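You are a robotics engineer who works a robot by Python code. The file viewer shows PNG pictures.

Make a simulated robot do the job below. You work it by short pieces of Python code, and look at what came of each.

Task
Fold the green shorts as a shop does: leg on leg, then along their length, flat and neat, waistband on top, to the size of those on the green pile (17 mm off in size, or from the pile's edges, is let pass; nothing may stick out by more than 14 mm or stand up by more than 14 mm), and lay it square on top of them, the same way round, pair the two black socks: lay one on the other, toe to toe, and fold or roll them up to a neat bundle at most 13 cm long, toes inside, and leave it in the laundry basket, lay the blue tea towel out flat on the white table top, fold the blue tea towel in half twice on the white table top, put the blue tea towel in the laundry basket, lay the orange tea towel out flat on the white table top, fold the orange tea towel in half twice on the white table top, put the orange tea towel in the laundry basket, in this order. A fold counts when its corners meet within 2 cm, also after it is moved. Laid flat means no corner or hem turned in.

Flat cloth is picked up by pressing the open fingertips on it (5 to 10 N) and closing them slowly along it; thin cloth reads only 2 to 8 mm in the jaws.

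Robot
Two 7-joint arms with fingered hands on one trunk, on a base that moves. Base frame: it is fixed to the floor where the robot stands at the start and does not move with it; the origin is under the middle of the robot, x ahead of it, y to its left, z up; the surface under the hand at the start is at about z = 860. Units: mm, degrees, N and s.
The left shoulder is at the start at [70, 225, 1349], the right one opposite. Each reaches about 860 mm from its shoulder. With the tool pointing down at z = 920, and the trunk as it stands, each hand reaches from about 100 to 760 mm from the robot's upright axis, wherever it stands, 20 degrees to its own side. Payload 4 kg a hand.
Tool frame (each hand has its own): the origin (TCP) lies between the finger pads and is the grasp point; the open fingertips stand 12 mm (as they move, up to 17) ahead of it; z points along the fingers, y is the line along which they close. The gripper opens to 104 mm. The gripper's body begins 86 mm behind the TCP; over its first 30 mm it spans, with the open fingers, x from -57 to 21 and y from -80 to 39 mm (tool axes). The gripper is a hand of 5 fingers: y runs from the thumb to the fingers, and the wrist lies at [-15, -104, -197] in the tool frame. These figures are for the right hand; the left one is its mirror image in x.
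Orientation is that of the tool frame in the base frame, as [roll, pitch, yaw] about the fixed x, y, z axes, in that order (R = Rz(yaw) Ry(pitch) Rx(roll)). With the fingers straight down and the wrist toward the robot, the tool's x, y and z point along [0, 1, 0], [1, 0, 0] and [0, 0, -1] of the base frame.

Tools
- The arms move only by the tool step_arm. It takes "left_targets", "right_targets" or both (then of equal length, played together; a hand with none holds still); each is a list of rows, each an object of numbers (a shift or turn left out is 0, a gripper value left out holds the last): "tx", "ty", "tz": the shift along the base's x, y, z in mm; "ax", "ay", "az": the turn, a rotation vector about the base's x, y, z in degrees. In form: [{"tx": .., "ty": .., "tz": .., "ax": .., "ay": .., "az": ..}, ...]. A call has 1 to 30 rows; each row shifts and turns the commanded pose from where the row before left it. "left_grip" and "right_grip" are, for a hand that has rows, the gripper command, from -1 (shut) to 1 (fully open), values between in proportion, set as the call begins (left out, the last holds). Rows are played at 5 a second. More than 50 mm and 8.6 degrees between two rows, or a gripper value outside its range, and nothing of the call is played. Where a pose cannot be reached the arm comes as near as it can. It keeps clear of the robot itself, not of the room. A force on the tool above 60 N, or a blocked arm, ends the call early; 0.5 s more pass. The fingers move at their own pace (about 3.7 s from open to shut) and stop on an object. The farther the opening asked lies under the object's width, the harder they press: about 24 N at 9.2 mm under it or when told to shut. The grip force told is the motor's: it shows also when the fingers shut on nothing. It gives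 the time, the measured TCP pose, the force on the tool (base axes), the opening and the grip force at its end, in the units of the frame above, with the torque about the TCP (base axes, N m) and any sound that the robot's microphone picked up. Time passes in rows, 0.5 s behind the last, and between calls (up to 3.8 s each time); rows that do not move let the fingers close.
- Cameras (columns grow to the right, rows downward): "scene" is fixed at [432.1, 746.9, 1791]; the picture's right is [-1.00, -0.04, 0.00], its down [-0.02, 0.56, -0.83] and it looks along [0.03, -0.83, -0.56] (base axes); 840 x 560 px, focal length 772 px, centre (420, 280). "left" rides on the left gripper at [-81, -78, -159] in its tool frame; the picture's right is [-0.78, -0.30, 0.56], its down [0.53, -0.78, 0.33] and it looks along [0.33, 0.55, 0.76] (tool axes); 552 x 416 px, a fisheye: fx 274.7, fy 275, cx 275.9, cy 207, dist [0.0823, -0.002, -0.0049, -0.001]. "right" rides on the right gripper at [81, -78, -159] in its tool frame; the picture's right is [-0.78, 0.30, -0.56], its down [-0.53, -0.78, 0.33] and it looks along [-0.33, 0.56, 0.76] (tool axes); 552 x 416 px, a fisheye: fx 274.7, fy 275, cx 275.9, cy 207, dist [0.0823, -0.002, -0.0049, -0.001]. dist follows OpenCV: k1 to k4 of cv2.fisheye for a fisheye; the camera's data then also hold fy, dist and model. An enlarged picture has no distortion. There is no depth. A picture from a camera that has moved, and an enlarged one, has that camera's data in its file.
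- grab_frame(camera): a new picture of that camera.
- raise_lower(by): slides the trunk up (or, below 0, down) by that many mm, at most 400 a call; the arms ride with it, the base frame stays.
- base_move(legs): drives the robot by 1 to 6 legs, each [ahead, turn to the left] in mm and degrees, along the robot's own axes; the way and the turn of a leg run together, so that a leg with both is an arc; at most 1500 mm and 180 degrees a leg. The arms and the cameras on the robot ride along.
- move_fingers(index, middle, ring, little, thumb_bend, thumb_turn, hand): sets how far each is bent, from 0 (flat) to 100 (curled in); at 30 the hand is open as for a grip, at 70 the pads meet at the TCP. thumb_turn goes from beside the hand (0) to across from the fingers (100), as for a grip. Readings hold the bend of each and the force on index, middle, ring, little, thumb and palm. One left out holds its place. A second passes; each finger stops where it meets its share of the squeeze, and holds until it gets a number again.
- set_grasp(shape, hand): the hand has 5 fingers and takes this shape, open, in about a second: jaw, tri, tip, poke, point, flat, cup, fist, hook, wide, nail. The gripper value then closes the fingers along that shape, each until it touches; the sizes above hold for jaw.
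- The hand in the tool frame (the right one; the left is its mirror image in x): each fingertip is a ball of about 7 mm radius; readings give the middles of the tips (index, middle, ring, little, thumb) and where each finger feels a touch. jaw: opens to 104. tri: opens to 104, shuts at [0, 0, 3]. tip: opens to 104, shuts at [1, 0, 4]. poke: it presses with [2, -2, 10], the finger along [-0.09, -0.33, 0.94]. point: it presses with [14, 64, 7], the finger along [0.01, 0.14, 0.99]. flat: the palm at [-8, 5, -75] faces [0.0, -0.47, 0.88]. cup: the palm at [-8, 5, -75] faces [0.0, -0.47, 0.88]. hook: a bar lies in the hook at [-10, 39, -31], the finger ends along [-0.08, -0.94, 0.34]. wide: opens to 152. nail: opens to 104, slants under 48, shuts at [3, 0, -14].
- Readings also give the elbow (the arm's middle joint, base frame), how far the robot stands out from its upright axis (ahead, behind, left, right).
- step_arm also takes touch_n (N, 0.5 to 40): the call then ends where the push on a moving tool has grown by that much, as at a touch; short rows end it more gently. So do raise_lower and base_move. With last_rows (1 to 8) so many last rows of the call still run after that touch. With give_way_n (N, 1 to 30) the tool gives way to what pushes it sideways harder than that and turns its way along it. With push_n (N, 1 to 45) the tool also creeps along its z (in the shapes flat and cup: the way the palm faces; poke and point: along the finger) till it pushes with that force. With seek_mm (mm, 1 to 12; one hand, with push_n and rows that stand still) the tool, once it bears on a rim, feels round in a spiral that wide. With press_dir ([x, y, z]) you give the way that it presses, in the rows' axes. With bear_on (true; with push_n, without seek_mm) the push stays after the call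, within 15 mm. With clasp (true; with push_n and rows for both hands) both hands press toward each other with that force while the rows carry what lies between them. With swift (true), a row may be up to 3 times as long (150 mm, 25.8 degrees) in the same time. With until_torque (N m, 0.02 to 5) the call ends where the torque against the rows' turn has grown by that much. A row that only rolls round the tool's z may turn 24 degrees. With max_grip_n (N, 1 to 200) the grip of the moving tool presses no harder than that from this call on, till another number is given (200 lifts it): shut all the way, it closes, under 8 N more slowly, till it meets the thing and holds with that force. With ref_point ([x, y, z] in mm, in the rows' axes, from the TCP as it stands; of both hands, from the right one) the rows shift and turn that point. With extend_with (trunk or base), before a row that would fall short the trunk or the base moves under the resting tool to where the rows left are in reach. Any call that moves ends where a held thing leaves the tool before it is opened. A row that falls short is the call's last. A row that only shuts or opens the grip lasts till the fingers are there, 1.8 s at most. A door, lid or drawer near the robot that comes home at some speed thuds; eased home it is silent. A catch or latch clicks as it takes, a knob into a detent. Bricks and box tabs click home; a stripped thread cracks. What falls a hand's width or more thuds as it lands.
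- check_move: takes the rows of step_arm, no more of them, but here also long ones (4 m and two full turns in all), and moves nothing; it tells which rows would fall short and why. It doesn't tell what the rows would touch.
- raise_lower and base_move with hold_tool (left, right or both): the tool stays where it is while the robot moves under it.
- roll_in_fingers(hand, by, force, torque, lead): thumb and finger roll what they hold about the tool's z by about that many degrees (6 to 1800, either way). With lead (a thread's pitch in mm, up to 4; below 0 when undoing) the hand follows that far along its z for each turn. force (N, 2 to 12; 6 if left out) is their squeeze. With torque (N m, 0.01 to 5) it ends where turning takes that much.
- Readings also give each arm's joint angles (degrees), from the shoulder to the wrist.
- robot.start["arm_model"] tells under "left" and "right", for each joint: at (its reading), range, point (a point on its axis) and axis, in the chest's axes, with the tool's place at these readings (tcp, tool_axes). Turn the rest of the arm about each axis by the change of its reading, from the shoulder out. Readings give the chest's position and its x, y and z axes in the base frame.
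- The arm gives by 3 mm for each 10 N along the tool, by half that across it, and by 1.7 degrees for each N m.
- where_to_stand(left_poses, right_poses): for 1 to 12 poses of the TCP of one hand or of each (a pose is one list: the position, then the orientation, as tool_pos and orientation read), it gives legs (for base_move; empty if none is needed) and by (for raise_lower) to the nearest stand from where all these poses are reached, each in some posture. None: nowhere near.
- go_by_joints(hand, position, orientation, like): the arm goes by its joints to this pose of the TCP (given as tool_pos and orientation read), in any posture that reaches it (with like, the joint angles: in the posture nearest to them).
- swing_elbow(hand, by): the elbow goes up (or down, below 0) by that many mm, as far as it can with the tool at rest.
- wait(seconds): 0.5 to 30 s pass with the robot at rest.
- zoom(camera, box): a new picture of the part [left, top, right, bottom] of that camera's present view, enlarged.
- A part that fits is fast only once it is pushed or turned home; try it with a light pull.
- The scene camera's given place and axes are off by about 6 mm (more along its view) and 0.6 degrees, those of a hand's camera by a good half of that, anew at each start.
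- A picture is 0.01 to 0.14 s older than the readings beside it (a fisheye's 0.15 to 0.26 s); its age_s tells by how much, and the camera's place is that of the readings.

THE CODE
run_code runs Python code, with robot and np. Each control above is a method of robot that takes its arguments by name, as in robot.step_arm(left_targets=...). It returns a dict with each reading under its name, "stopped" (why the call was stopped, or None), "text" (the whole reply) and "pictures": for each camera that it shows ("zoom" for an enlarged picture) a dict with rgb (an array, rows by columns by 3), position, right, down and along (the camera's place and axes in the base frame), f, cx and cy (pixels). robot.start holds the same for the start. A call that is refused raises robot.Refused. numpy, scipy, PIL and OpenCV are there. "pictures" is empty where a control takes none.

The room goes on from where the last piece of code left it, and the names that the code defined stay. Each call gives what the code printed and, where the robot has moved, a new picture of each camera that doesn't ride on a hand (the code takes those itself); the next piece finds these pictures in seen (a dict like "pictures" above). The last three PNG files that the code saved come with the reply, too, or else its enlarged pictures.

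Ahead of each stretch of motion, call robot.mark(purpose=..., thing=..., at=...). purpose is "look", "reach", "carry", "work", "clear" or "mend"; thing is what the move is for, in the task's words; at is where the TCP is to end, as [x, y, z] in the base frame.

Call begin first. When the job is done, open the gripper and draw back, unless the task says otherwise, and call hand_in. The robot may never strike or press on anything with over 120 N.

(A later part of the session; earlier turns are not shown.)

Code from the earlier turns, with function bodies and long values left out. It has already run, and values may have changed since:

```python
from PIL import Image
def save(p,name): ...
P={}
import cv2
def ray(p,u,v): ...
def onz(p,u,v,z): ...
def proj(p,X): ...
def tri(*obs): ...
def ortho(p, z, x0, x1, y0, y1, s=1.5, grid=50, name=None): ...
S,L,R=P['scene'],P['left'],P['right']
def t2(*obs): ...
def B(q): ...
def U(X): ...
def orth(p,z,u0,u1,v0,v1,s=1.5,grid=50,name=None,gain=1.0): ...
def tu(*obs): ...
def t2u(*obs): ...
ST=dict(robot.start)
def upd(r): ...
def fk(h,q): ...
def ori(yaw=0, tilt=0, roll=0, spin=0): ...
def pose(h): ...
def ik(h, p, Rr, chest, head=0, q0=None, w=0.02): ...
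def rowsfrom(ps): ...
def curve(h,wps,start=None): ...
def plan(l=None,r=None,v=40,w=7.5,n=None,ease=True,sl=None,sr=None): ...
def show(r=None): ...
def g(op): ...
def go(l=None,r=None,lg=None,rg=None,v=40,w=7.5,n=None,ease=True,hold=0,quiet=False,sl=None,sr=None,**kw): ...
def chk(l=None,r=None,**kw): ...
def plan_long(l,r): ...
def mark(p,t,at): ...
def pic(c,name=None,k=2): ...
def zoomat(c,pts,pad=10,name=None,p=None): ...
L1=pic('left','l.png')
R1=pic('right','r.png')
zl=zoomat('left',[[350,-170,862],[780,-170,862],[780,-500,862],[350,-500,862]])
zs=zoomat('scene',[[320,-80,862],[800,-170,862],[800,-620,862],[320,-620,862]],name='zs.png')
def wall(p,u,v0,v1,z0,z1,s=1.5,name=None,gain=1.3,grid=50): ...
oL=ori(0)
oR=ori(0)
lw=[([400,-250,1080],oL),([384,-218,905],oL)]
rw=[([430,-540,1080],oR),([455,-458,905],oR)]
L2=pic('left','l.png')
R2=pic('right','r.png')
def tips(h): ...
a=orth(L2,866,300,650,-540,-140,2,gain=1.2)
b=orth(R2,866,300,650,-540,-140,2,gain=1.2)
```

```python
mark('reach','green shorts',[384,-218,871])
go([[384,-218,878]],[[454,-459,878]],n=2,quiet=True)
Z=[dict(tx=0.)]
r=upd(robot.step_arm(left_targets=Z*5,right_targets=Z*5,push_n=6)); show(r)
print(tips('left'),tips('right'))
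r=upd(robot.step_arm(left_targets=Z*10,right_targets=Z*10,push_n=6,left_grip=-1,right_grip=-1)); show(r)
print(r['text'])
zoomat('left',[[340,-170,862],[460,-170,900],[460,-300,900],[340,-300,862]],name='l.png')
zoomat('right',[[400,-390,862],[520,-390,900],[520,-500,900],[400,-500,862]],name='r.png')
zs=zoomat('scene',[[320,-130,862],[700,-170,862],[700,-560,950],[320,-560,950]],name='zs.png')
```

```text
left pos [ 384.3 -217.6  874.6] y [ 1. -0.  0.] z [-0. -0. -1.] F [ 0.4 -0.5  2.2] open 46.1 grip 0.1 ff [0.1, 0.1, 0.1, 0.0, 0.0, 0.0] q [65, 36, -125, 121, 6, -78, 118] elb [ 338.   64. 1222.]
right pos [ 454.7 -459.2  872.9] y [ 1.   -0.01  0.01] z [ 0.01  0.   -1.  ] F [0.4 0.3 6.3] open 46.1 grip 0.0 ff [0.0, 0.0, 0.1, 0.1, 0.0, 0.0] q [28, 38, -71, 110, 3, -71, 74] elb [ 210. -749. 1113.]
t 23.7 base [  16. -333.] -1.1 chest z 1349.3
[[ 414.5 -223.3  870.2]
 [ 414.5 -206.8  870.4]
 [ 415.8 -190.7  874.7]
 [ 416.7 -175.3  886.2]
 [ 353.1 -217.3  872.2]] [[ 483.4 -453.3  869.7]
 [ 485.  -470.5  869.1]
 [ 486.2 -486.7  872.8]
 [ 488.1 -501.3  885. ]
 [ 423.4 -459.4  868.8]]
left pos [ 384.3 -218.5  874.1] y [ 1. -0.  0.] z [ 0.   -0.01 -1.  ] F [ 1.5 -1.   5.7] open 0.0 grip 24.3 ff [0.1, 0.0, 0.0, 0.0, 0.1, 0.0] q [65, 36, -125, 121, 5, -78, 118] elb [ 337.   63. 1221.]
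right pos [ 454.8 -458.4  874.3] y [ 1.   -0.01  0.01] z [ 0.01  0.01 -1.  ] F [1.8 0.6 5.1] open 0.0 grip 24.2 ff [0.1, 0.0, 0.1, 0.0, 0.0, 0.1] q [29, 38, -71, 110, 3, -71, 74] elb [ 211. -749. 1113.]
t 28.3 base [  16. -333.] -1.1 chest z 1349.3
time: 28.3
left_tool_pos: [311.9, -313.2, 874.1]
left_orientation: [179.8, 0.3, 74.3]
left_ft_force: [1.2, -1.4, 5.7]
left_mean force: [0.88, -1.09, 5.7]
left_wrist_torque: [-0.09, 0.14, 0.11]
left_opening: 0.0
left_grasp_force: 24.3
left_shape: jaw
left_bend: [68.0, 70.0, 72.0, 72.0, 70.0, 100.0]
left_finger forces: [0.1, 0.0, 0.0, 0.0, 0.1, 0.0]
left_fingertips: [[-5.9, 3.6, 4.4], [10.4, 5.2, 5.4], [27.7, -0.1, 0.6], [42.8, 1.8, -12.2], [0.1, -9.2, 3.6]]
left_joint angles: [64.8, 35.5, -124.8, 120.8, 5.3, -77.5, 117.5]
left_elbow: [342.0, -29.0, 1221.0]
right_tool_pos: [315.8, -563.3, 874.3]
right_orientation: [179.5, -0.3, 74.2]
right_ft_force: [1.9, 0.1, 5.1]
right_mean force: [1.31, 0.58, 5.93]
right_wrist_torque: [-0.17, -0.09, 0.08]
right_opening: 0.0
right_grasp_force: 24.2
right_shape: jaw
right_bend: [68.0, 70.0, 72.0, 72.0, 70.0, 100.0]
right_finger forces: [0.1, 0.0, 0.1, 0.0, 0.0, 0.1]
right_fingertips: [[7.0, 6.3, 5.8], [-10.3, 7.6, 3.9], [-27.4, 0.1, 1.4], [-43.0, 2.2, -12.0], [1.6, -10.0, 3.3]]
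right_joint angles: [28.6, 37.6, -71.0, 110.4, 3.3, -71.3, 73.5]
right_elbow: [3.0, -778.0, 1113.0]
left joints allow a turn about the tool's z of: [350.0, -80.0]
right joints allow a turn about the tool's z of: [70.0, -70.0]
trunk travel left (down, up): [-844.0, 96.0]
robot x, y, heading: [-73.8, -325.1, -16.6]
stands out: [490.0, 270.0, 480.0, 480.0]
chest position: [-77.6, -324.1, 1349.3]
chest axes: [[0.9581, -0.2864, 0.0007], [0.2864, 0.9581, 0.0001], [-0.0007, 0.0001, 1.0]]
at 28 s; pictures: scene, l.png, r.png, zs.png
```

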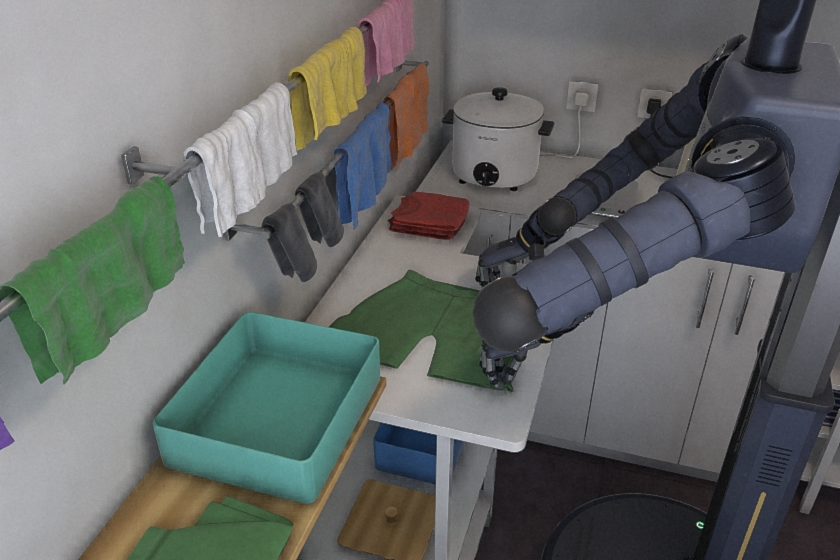

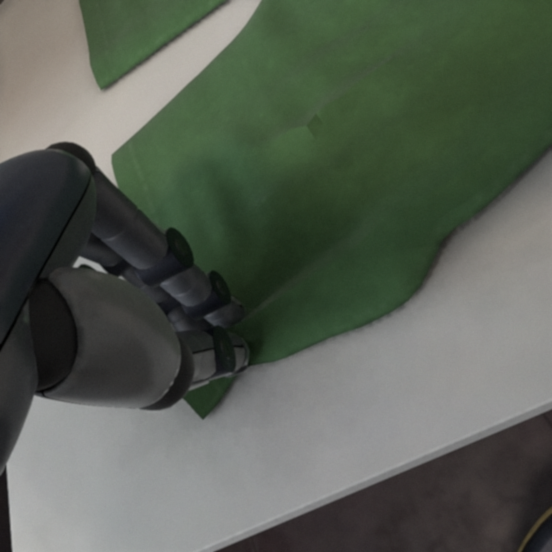

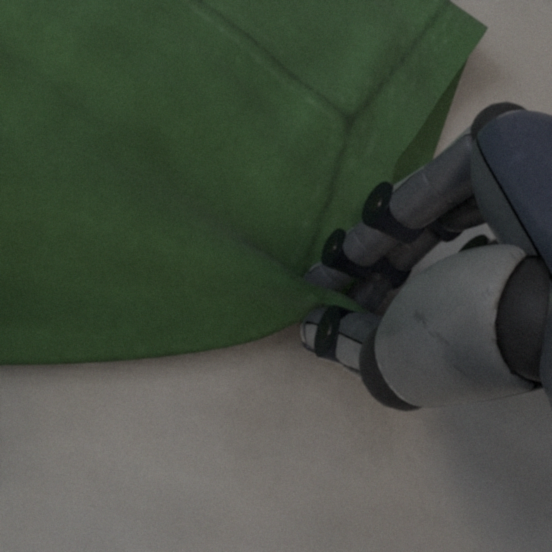

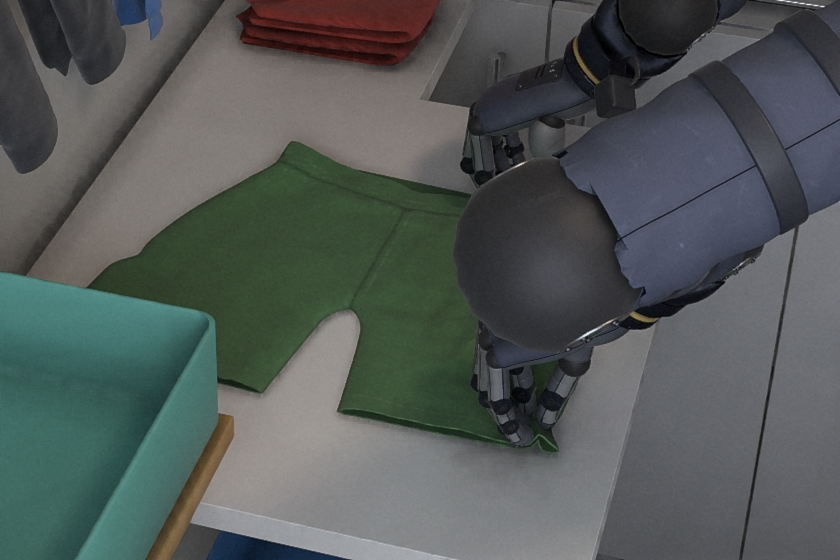

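```python
mark('work','green shorts',[405,-218,935])
go([[402,-218,935]],[[472,-459,925]],v=15)
L3=pic('left','l.png'); R3=pic('right','r.png')
a=orth(L3,866,400,800,-540,-140,2,gain=1.2);b=orth(R3,866,400,800,-540,-140,2,gain=1.2)
Image.fromarray(np.hstack([a,b])).save('o1.png')
```

```text
left pos [ 402.  -217.5  932.2] y [ 1. -0.  0.] z [-0. -0. -1.] F [ 0.6  0.2 -1. ] open 0.0 grip 23.7 ff [0.0, 0.0, 0.0, 0.0, 0.1, 0.0] q [72, 39, -121, 128, 14, -80, 113] elb [ 344.   78. 1257.]
right pos [ 471.2 -459.9  921.5] y [ 1. -0.  0.] z [ 0.  0. -1.] F [ 0.4  2.  -1.4] open 0.0 grip 24.6 ff [0.0, 0.0, 0.1, 0.0, 0.1, 0.0] q [33, 38, -68, 115, 10, -77, 70] elb [ 226. -753. 1125.]
t 30.0 base [  16. -333.] -1.1 chest z 1348.3
at 30 s; pictures: scene, l.png, r.png, o1.png
```

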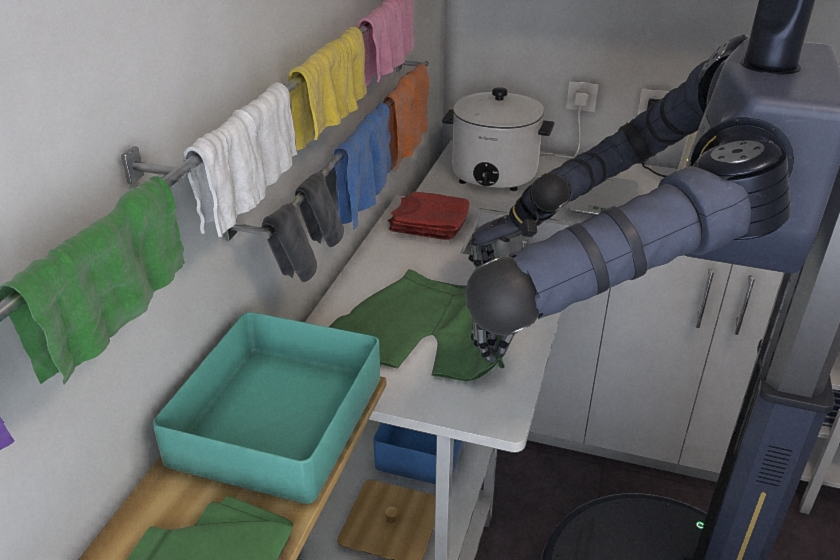

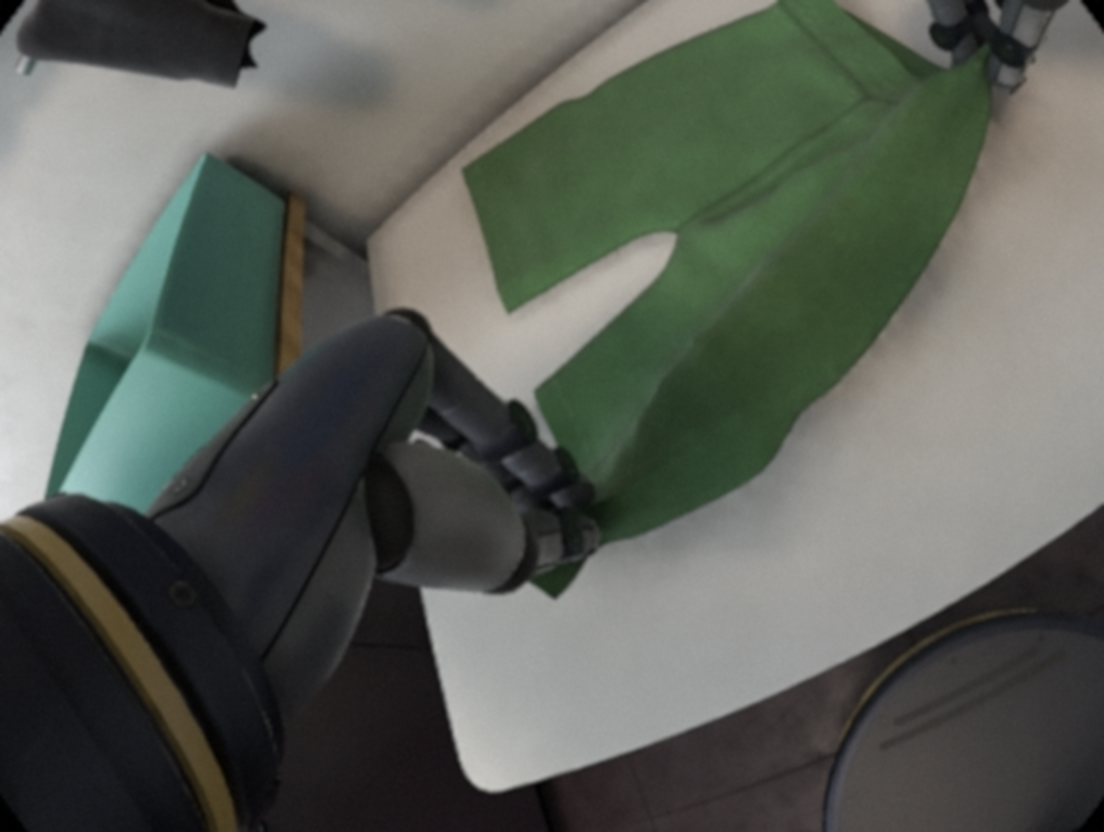

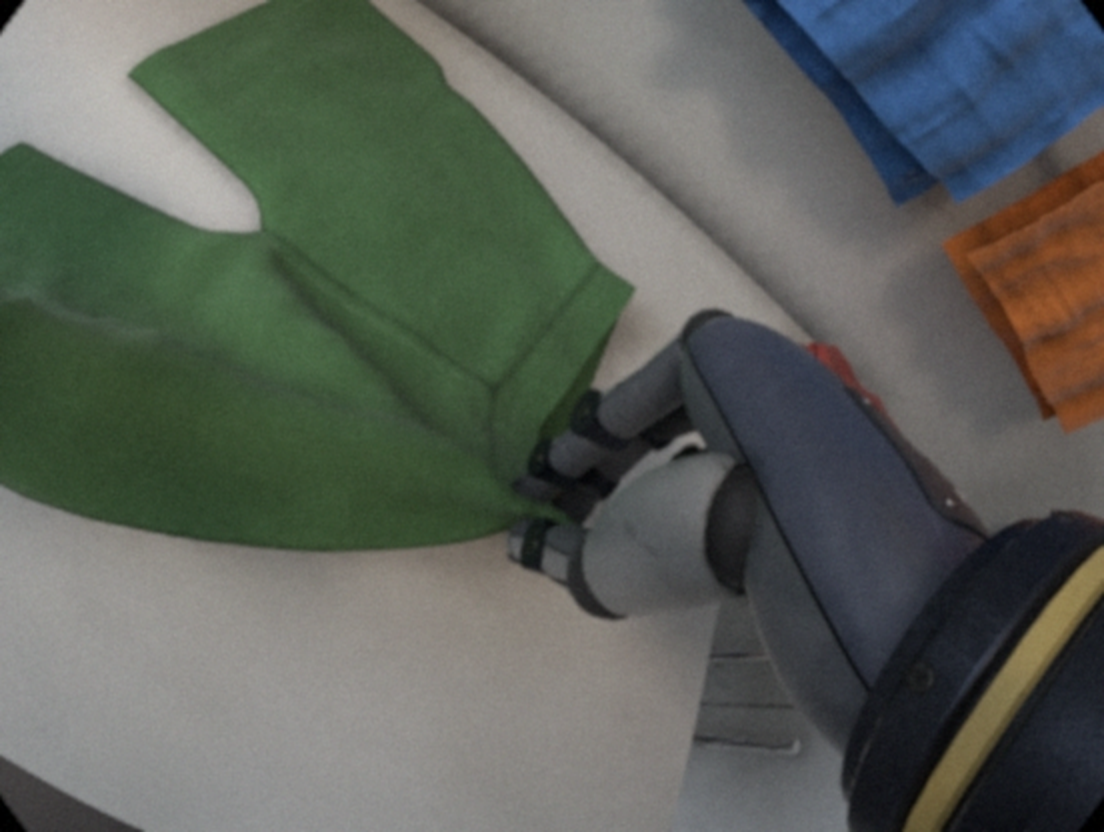

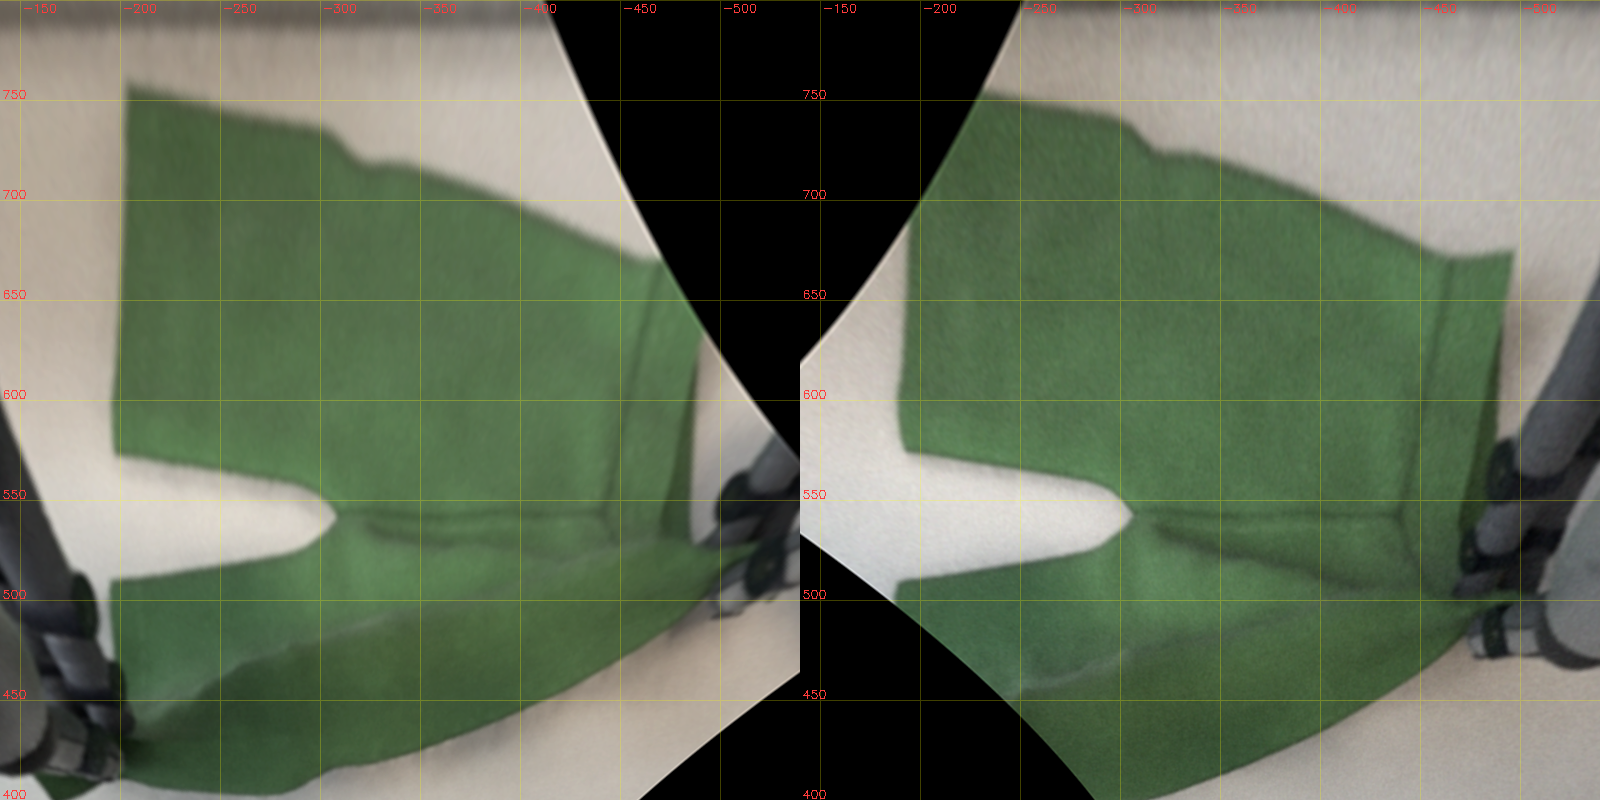

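```python
mark('work','green shorts',[728,-219,895])
oT=ori(0,10)
go([[470,-218,1000],([545,-218,1022],ori(0,3)),([635,-218,1000],ori(0,8)),([700,-219,940],oT),[726,-219,900]],
   [[500,-460,950],([545,-460,964],ori(0,3)),([598,-460,950],ori(0,8)),([635,-460,920],oT),[650,-460,900]],v=22)
L4=pic('left','l.png'); R4=pic('right','r.png')
zs=zoomat('scene',[[450,-130,862],[800,-170,862],[800,-560,950],[450,-560,950]],name='zs.png')
```

```text
left pos [ 725.5 -219.7  900. ] y [ 0.98 -0.    0.17] z [ 0.17  0.   -0.98] F [-0.2 -1.3  0.9] open 0.0 grip 23.5 ff [0.0, 0.0, 0.0, 0.0, 0.0, 0.1] q [73, 18, -114, 58, 29, -37, 90] elb [ 392.  -33. 1245.]
right pos [ 650.  -460.   900.2] y [0.99 0.   0.17] z [ 0.17 -0.   -0.99] F [ 1.2  2.4 -0.4] open 0.0 grip 24.0 ff [0.0, 0.0, 0.0, 0.0, 0.0, 0.1] q [43, 25, -66, 79, 8, -54, 63] elb [ 292. -687. 1131.]
t 34.6 base [  16. -333.] -1.1 chest z 1348.2
at 35 s; pictures: scene, l.png, r.png, zs.png
```

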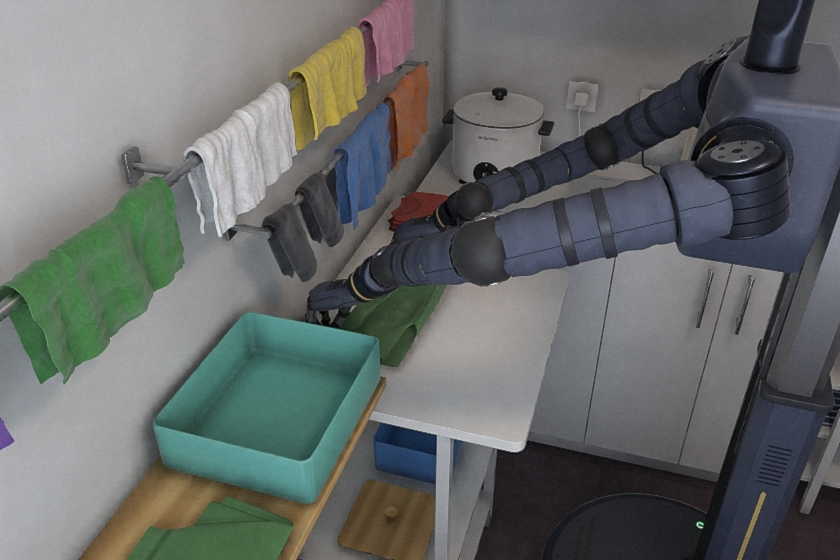

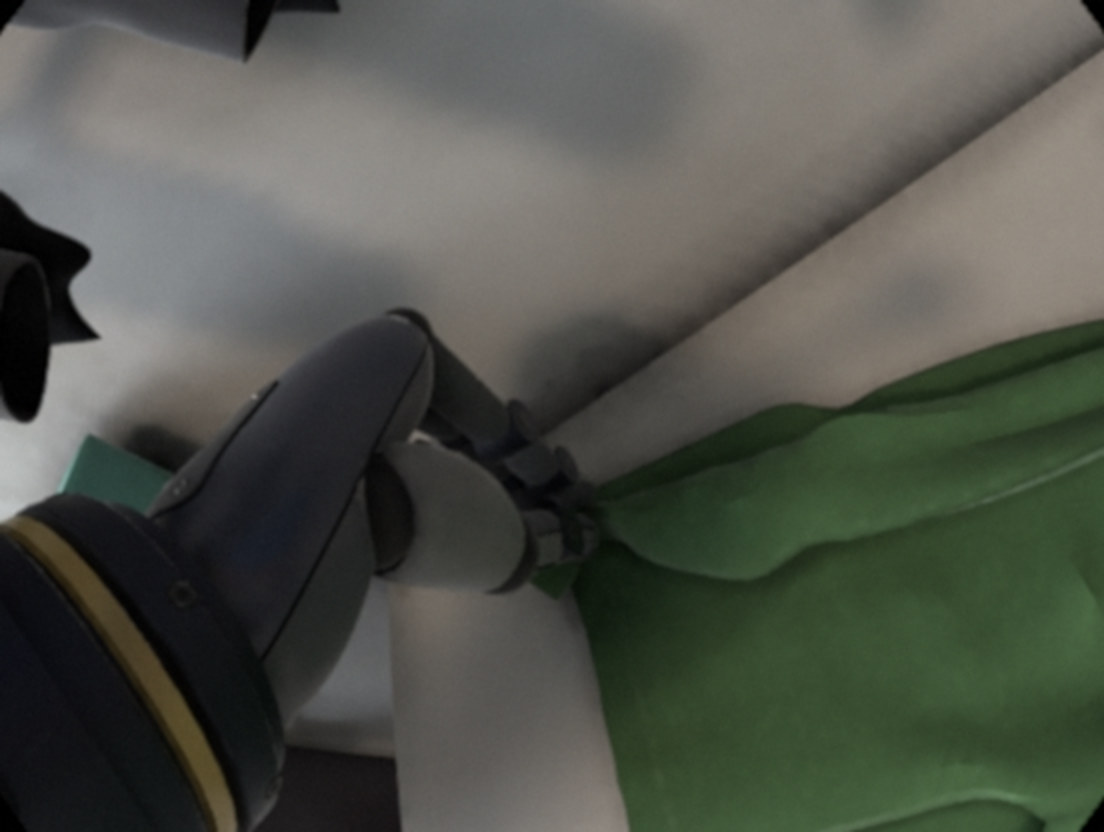

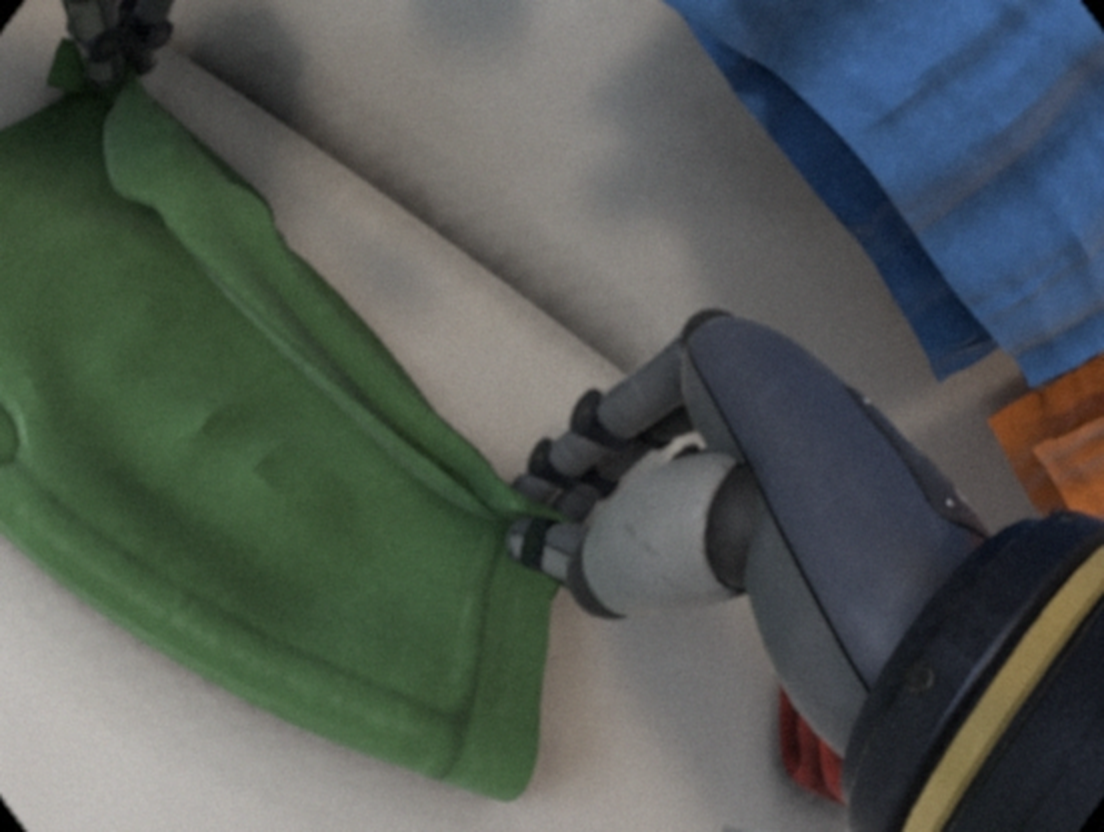

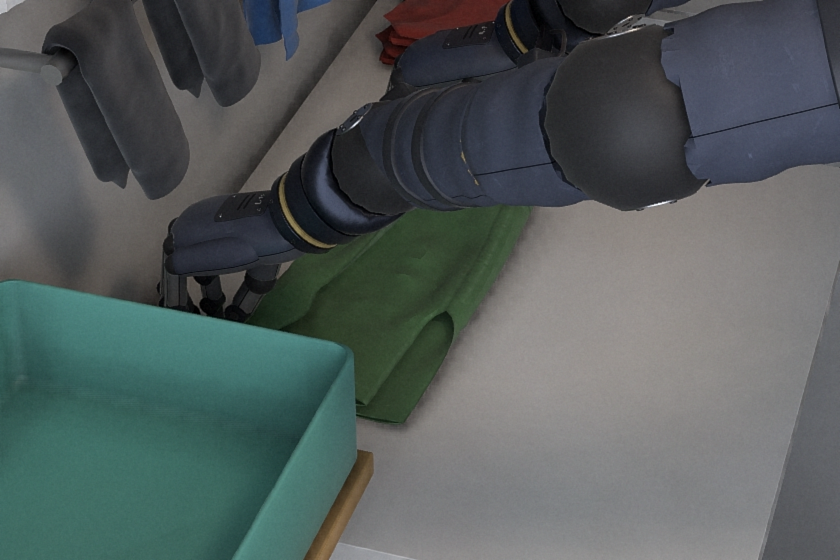

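```python
a=orth(L4,875,500,800,-520,-160,2,gain=1.4);b=orth(R4,875,500,800,-520,-160,2,gain=1.4)
def shift(p,d):
    q=dict(p); q['position']=np.array(p['position'])+B(d); return q
c=orth(shift(zs,[-16,0,0]),870,500,800,-520,-160,2,gain=1.4)
Image.fromarray(np.hstack([a,b,c])).save('o1.png')
zz=zoomat('scene',[[520,-170,862],[650,-170,862],[650,-380,900],[520,-380,862]],name='zs.png')
```

```text
at 35 s; pictures: zs.png
```

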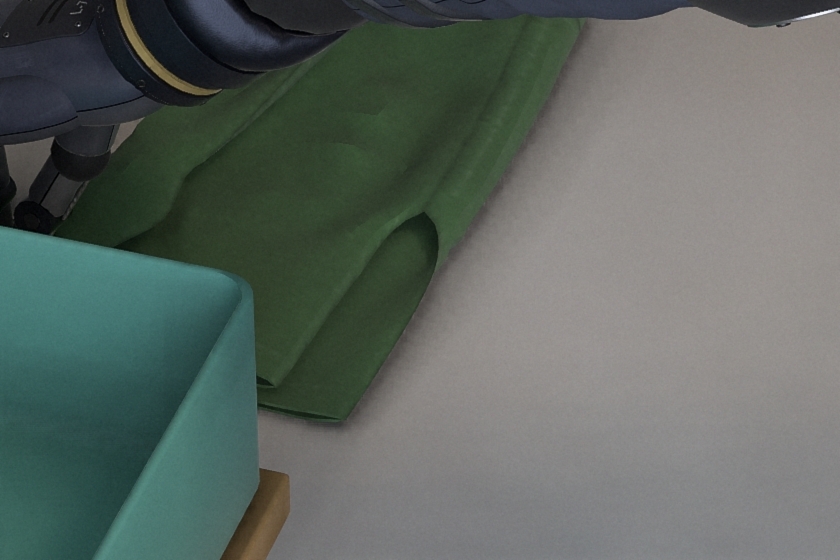

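View /workdir/runs/start0/o1.png

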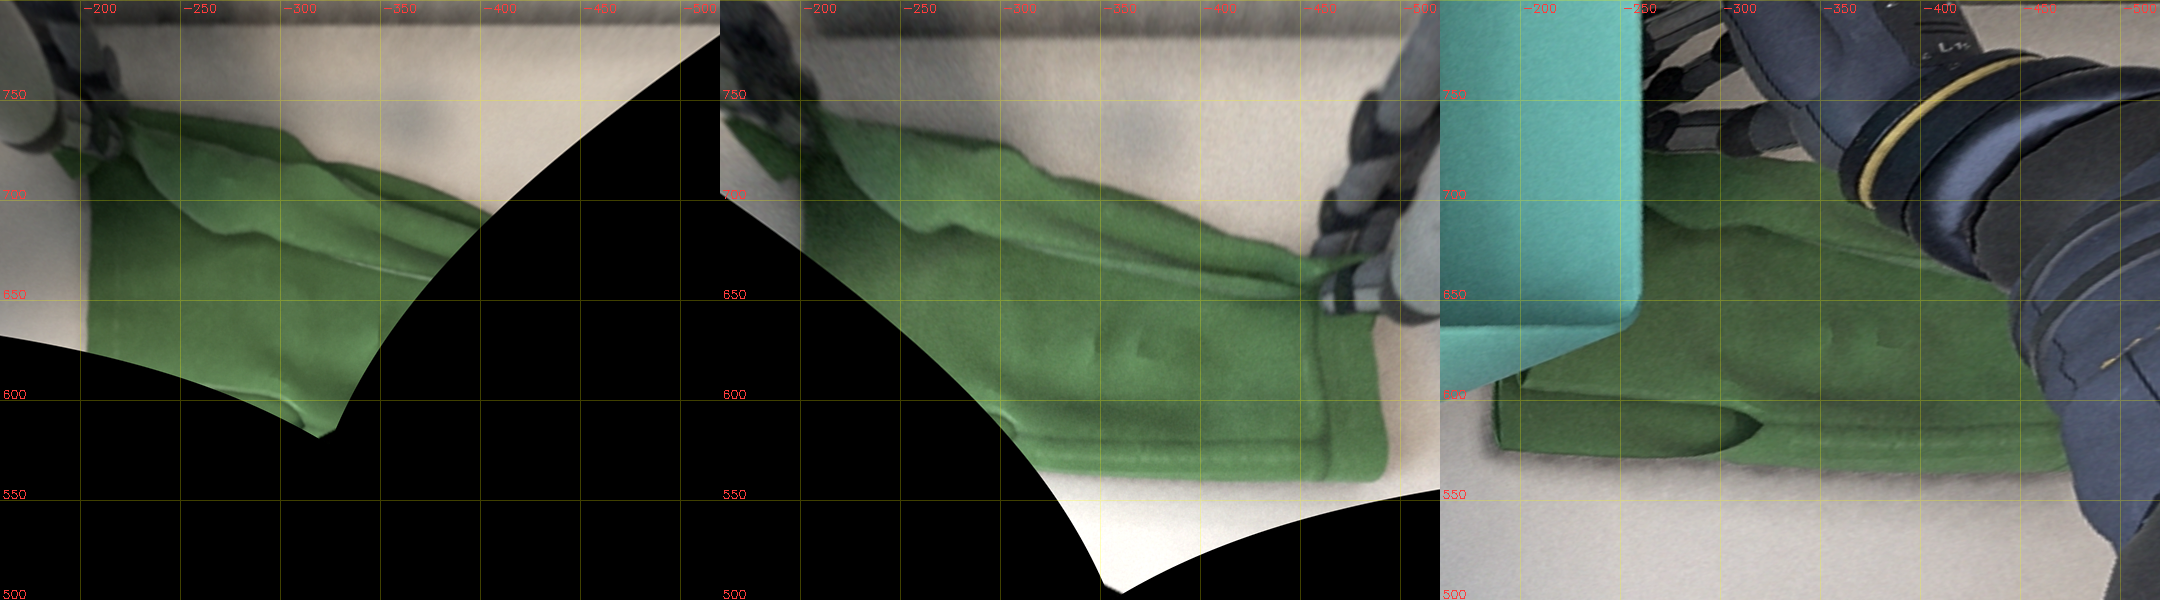

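```python
mark('work','green shorts',[697,-216,895])
oV=ori(0,3)
go([([690,-218,945],ori(0,7)),([668,-217,952],ori(0,5)),([695,-216,897],oV)],
   [([625,-460,925],ori(0,7)),([608,-460,928],ori(0,5)),([622,-460,897],oV)],v=14)
def views(z,u0,u1,v0,v1,s=2,name='o1.png',cams=('left','right','scene'),gain=1.35):
    ims=[]
    for c in cams:
        if c=='scene':
            p=shift(zoomat('scene',[[u0+16,v0,z],[u0+16,v1,z],[u1+16,v0,z],[u1+16,v1,z]],pad=0),[-16,0,0])
        else: p=pic(c)
        P[c]=p; ims.append(orth(p,z,u0,u1,v0,v1,s,gain=gain))
    Image.fromarray(np.hstack(ims)).save(name)
views(875,500,800,-520,-160)
```

```text
left pos [ 694.8 -215.8  897.2] y [1.   0.   0.06] z [ 0.06  0.   -1.  ] F [ 0.1 -2.3  2.2] open 0.0 grip 24.1 ff [0.1, 0.0, 0.0, 0.0, 0.0, 0.0] q [74, 20, -113, 64, 39, -40, 82] elb [ 390.  -18. 1253.]
right pos [ 622.6 -459.4  897. ] y [ 1.   -0.    0.06] z [ 0.06 -0.   -1.  ] F [0.3 2.4 0.2] open 0.0 grip 23.8 ff [0.1, 0.1, 0.0, 0.1, 0.1, 0.0] q [43, 26, -66, 82, 15, -60, 59] elb [ 289. -692. 1132.]
t 37.5 base [  16. -333.] -1.1 chest z 1349.0
at 37 s; pictures: scene
```

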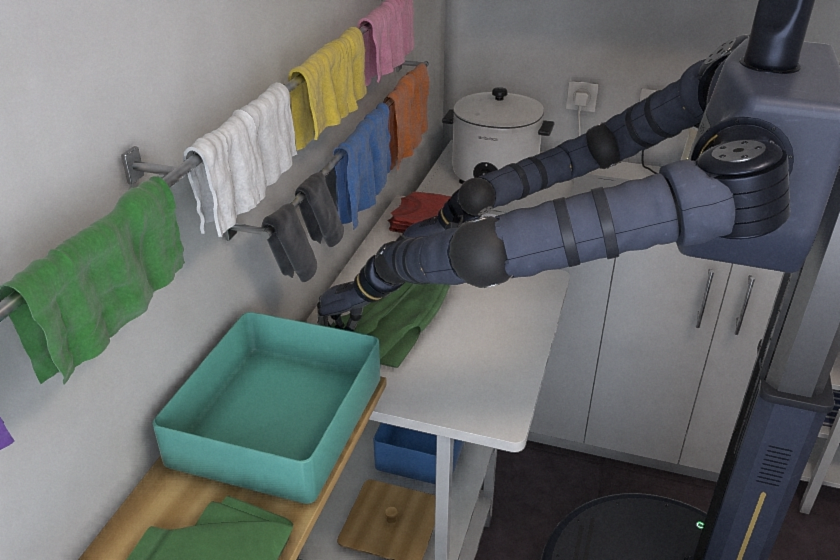

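View /workdir/runs/start0/o1.png

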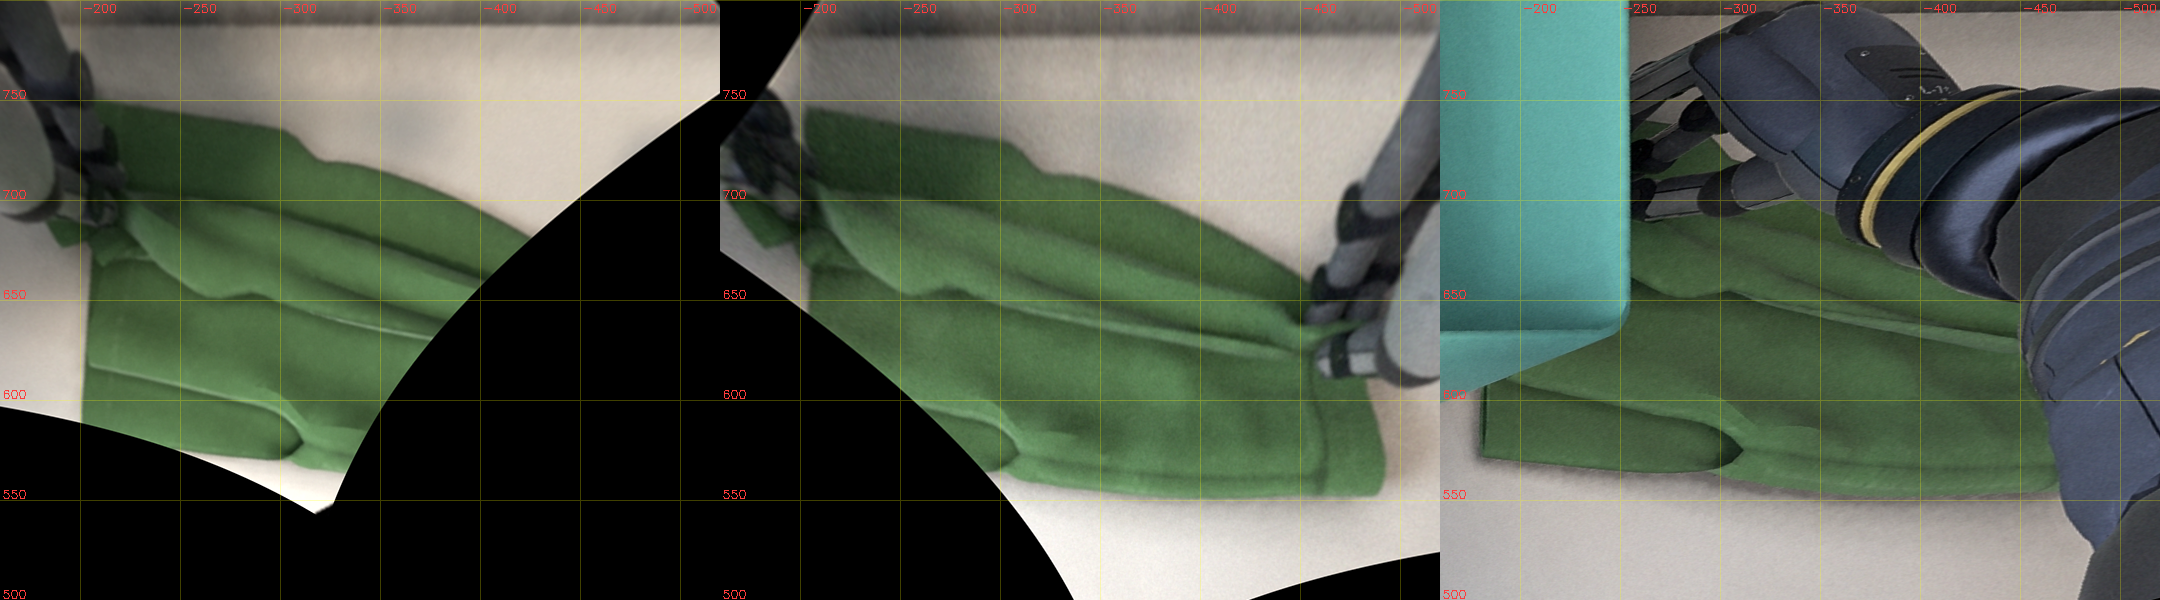

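```python
zz=zoomat('scene',[[520,-170,862],[720,-170,862],[700,-420,900],[520,-420,862]],name='zs.png')
pic('left','l.png');pic('right','r.png')
```

```text
at 37 s; pictures: zs.png, l.png, r.png
```

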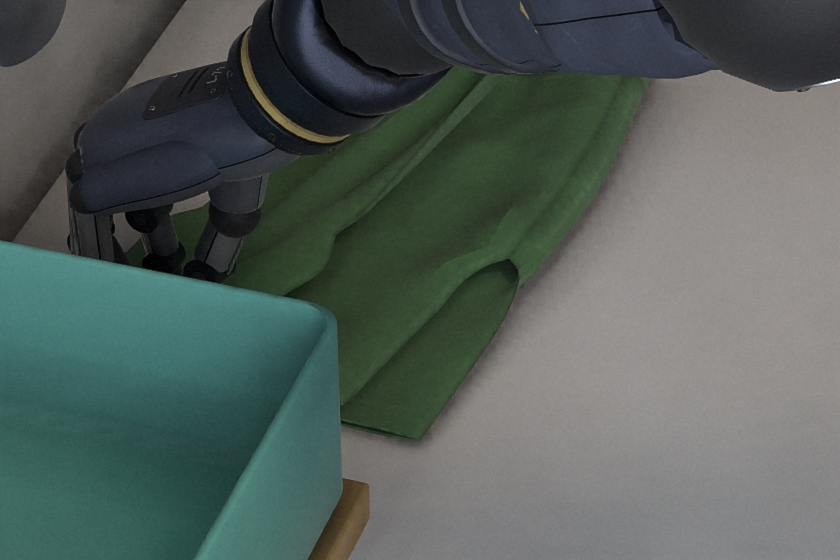

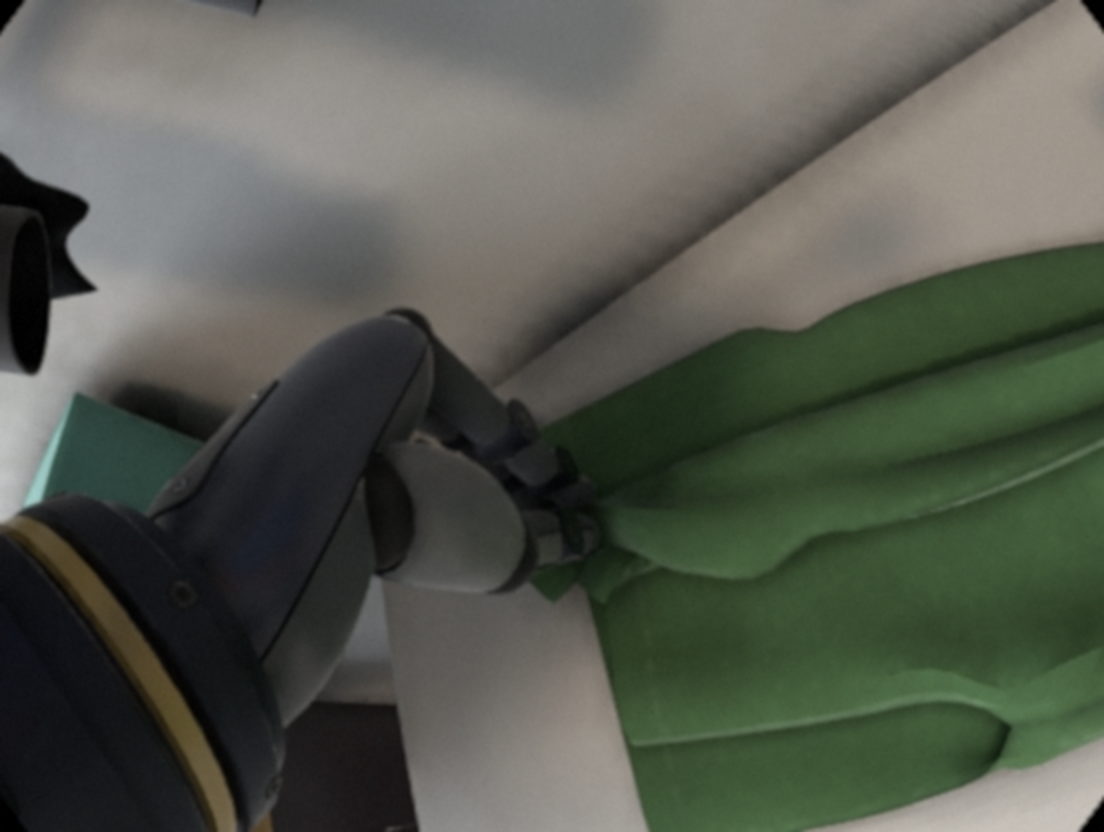

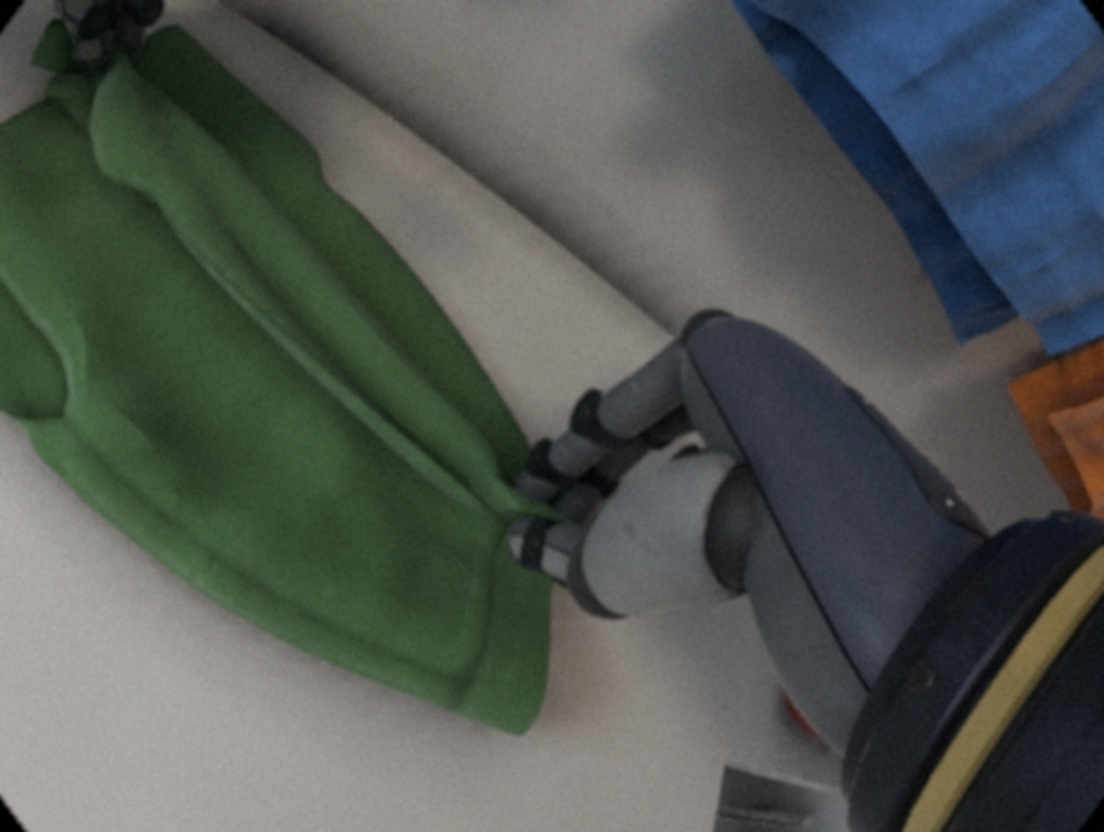

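```python
mark('mend','green shorts',[548,-216,1026])
o0=ori(0,0)
go([([650,-216,965],o0),[590,-216,1012],[545,-216,1026]],
   [([595,-460,928],o0),[565,-460,950],[540,-460,956]],v=20)
views(868,480,800,-520,-160,s=1.7)
zz=zoomat('scene',[[480,-170,862],[720,-170,862],[700,-500,1000],[480,-500,1000]],name='zs.png')
pic('right','r.png')
```

```text
left pos [ 545.4 -215.9 1025.9] y [ 1.    0.01 -0.  ] z [-0.  0. -1.] F [ 2.4 -1.8  0. ] open 0.0 grip 24.1 ff [0.1, 0.0, 0.1, 0.0, 0.0, 0.0] q [89, 38, -113, 113, 40, -66, 94] elb [ 361.   76. 1338.]
right pos [ 538.9 -460.4  956.5] y [ 1.    0.   -0.01] z [-0.01  0.   -1.  ] F [ 0.3  1.8 -1. ] open 0.0 grip 24.1 ff [0.0, 0.1, 0.0, 0.0, 0.1, 0.0] q [41, 35, -64, 106, 20, -76, 63] elb [ 267. -737. 1144.]
t 40.2 base [  16. -333.] -1.1 chest z 1349.4
at 42 s; pictures: scene, o1.png, zs.png, r.png
```

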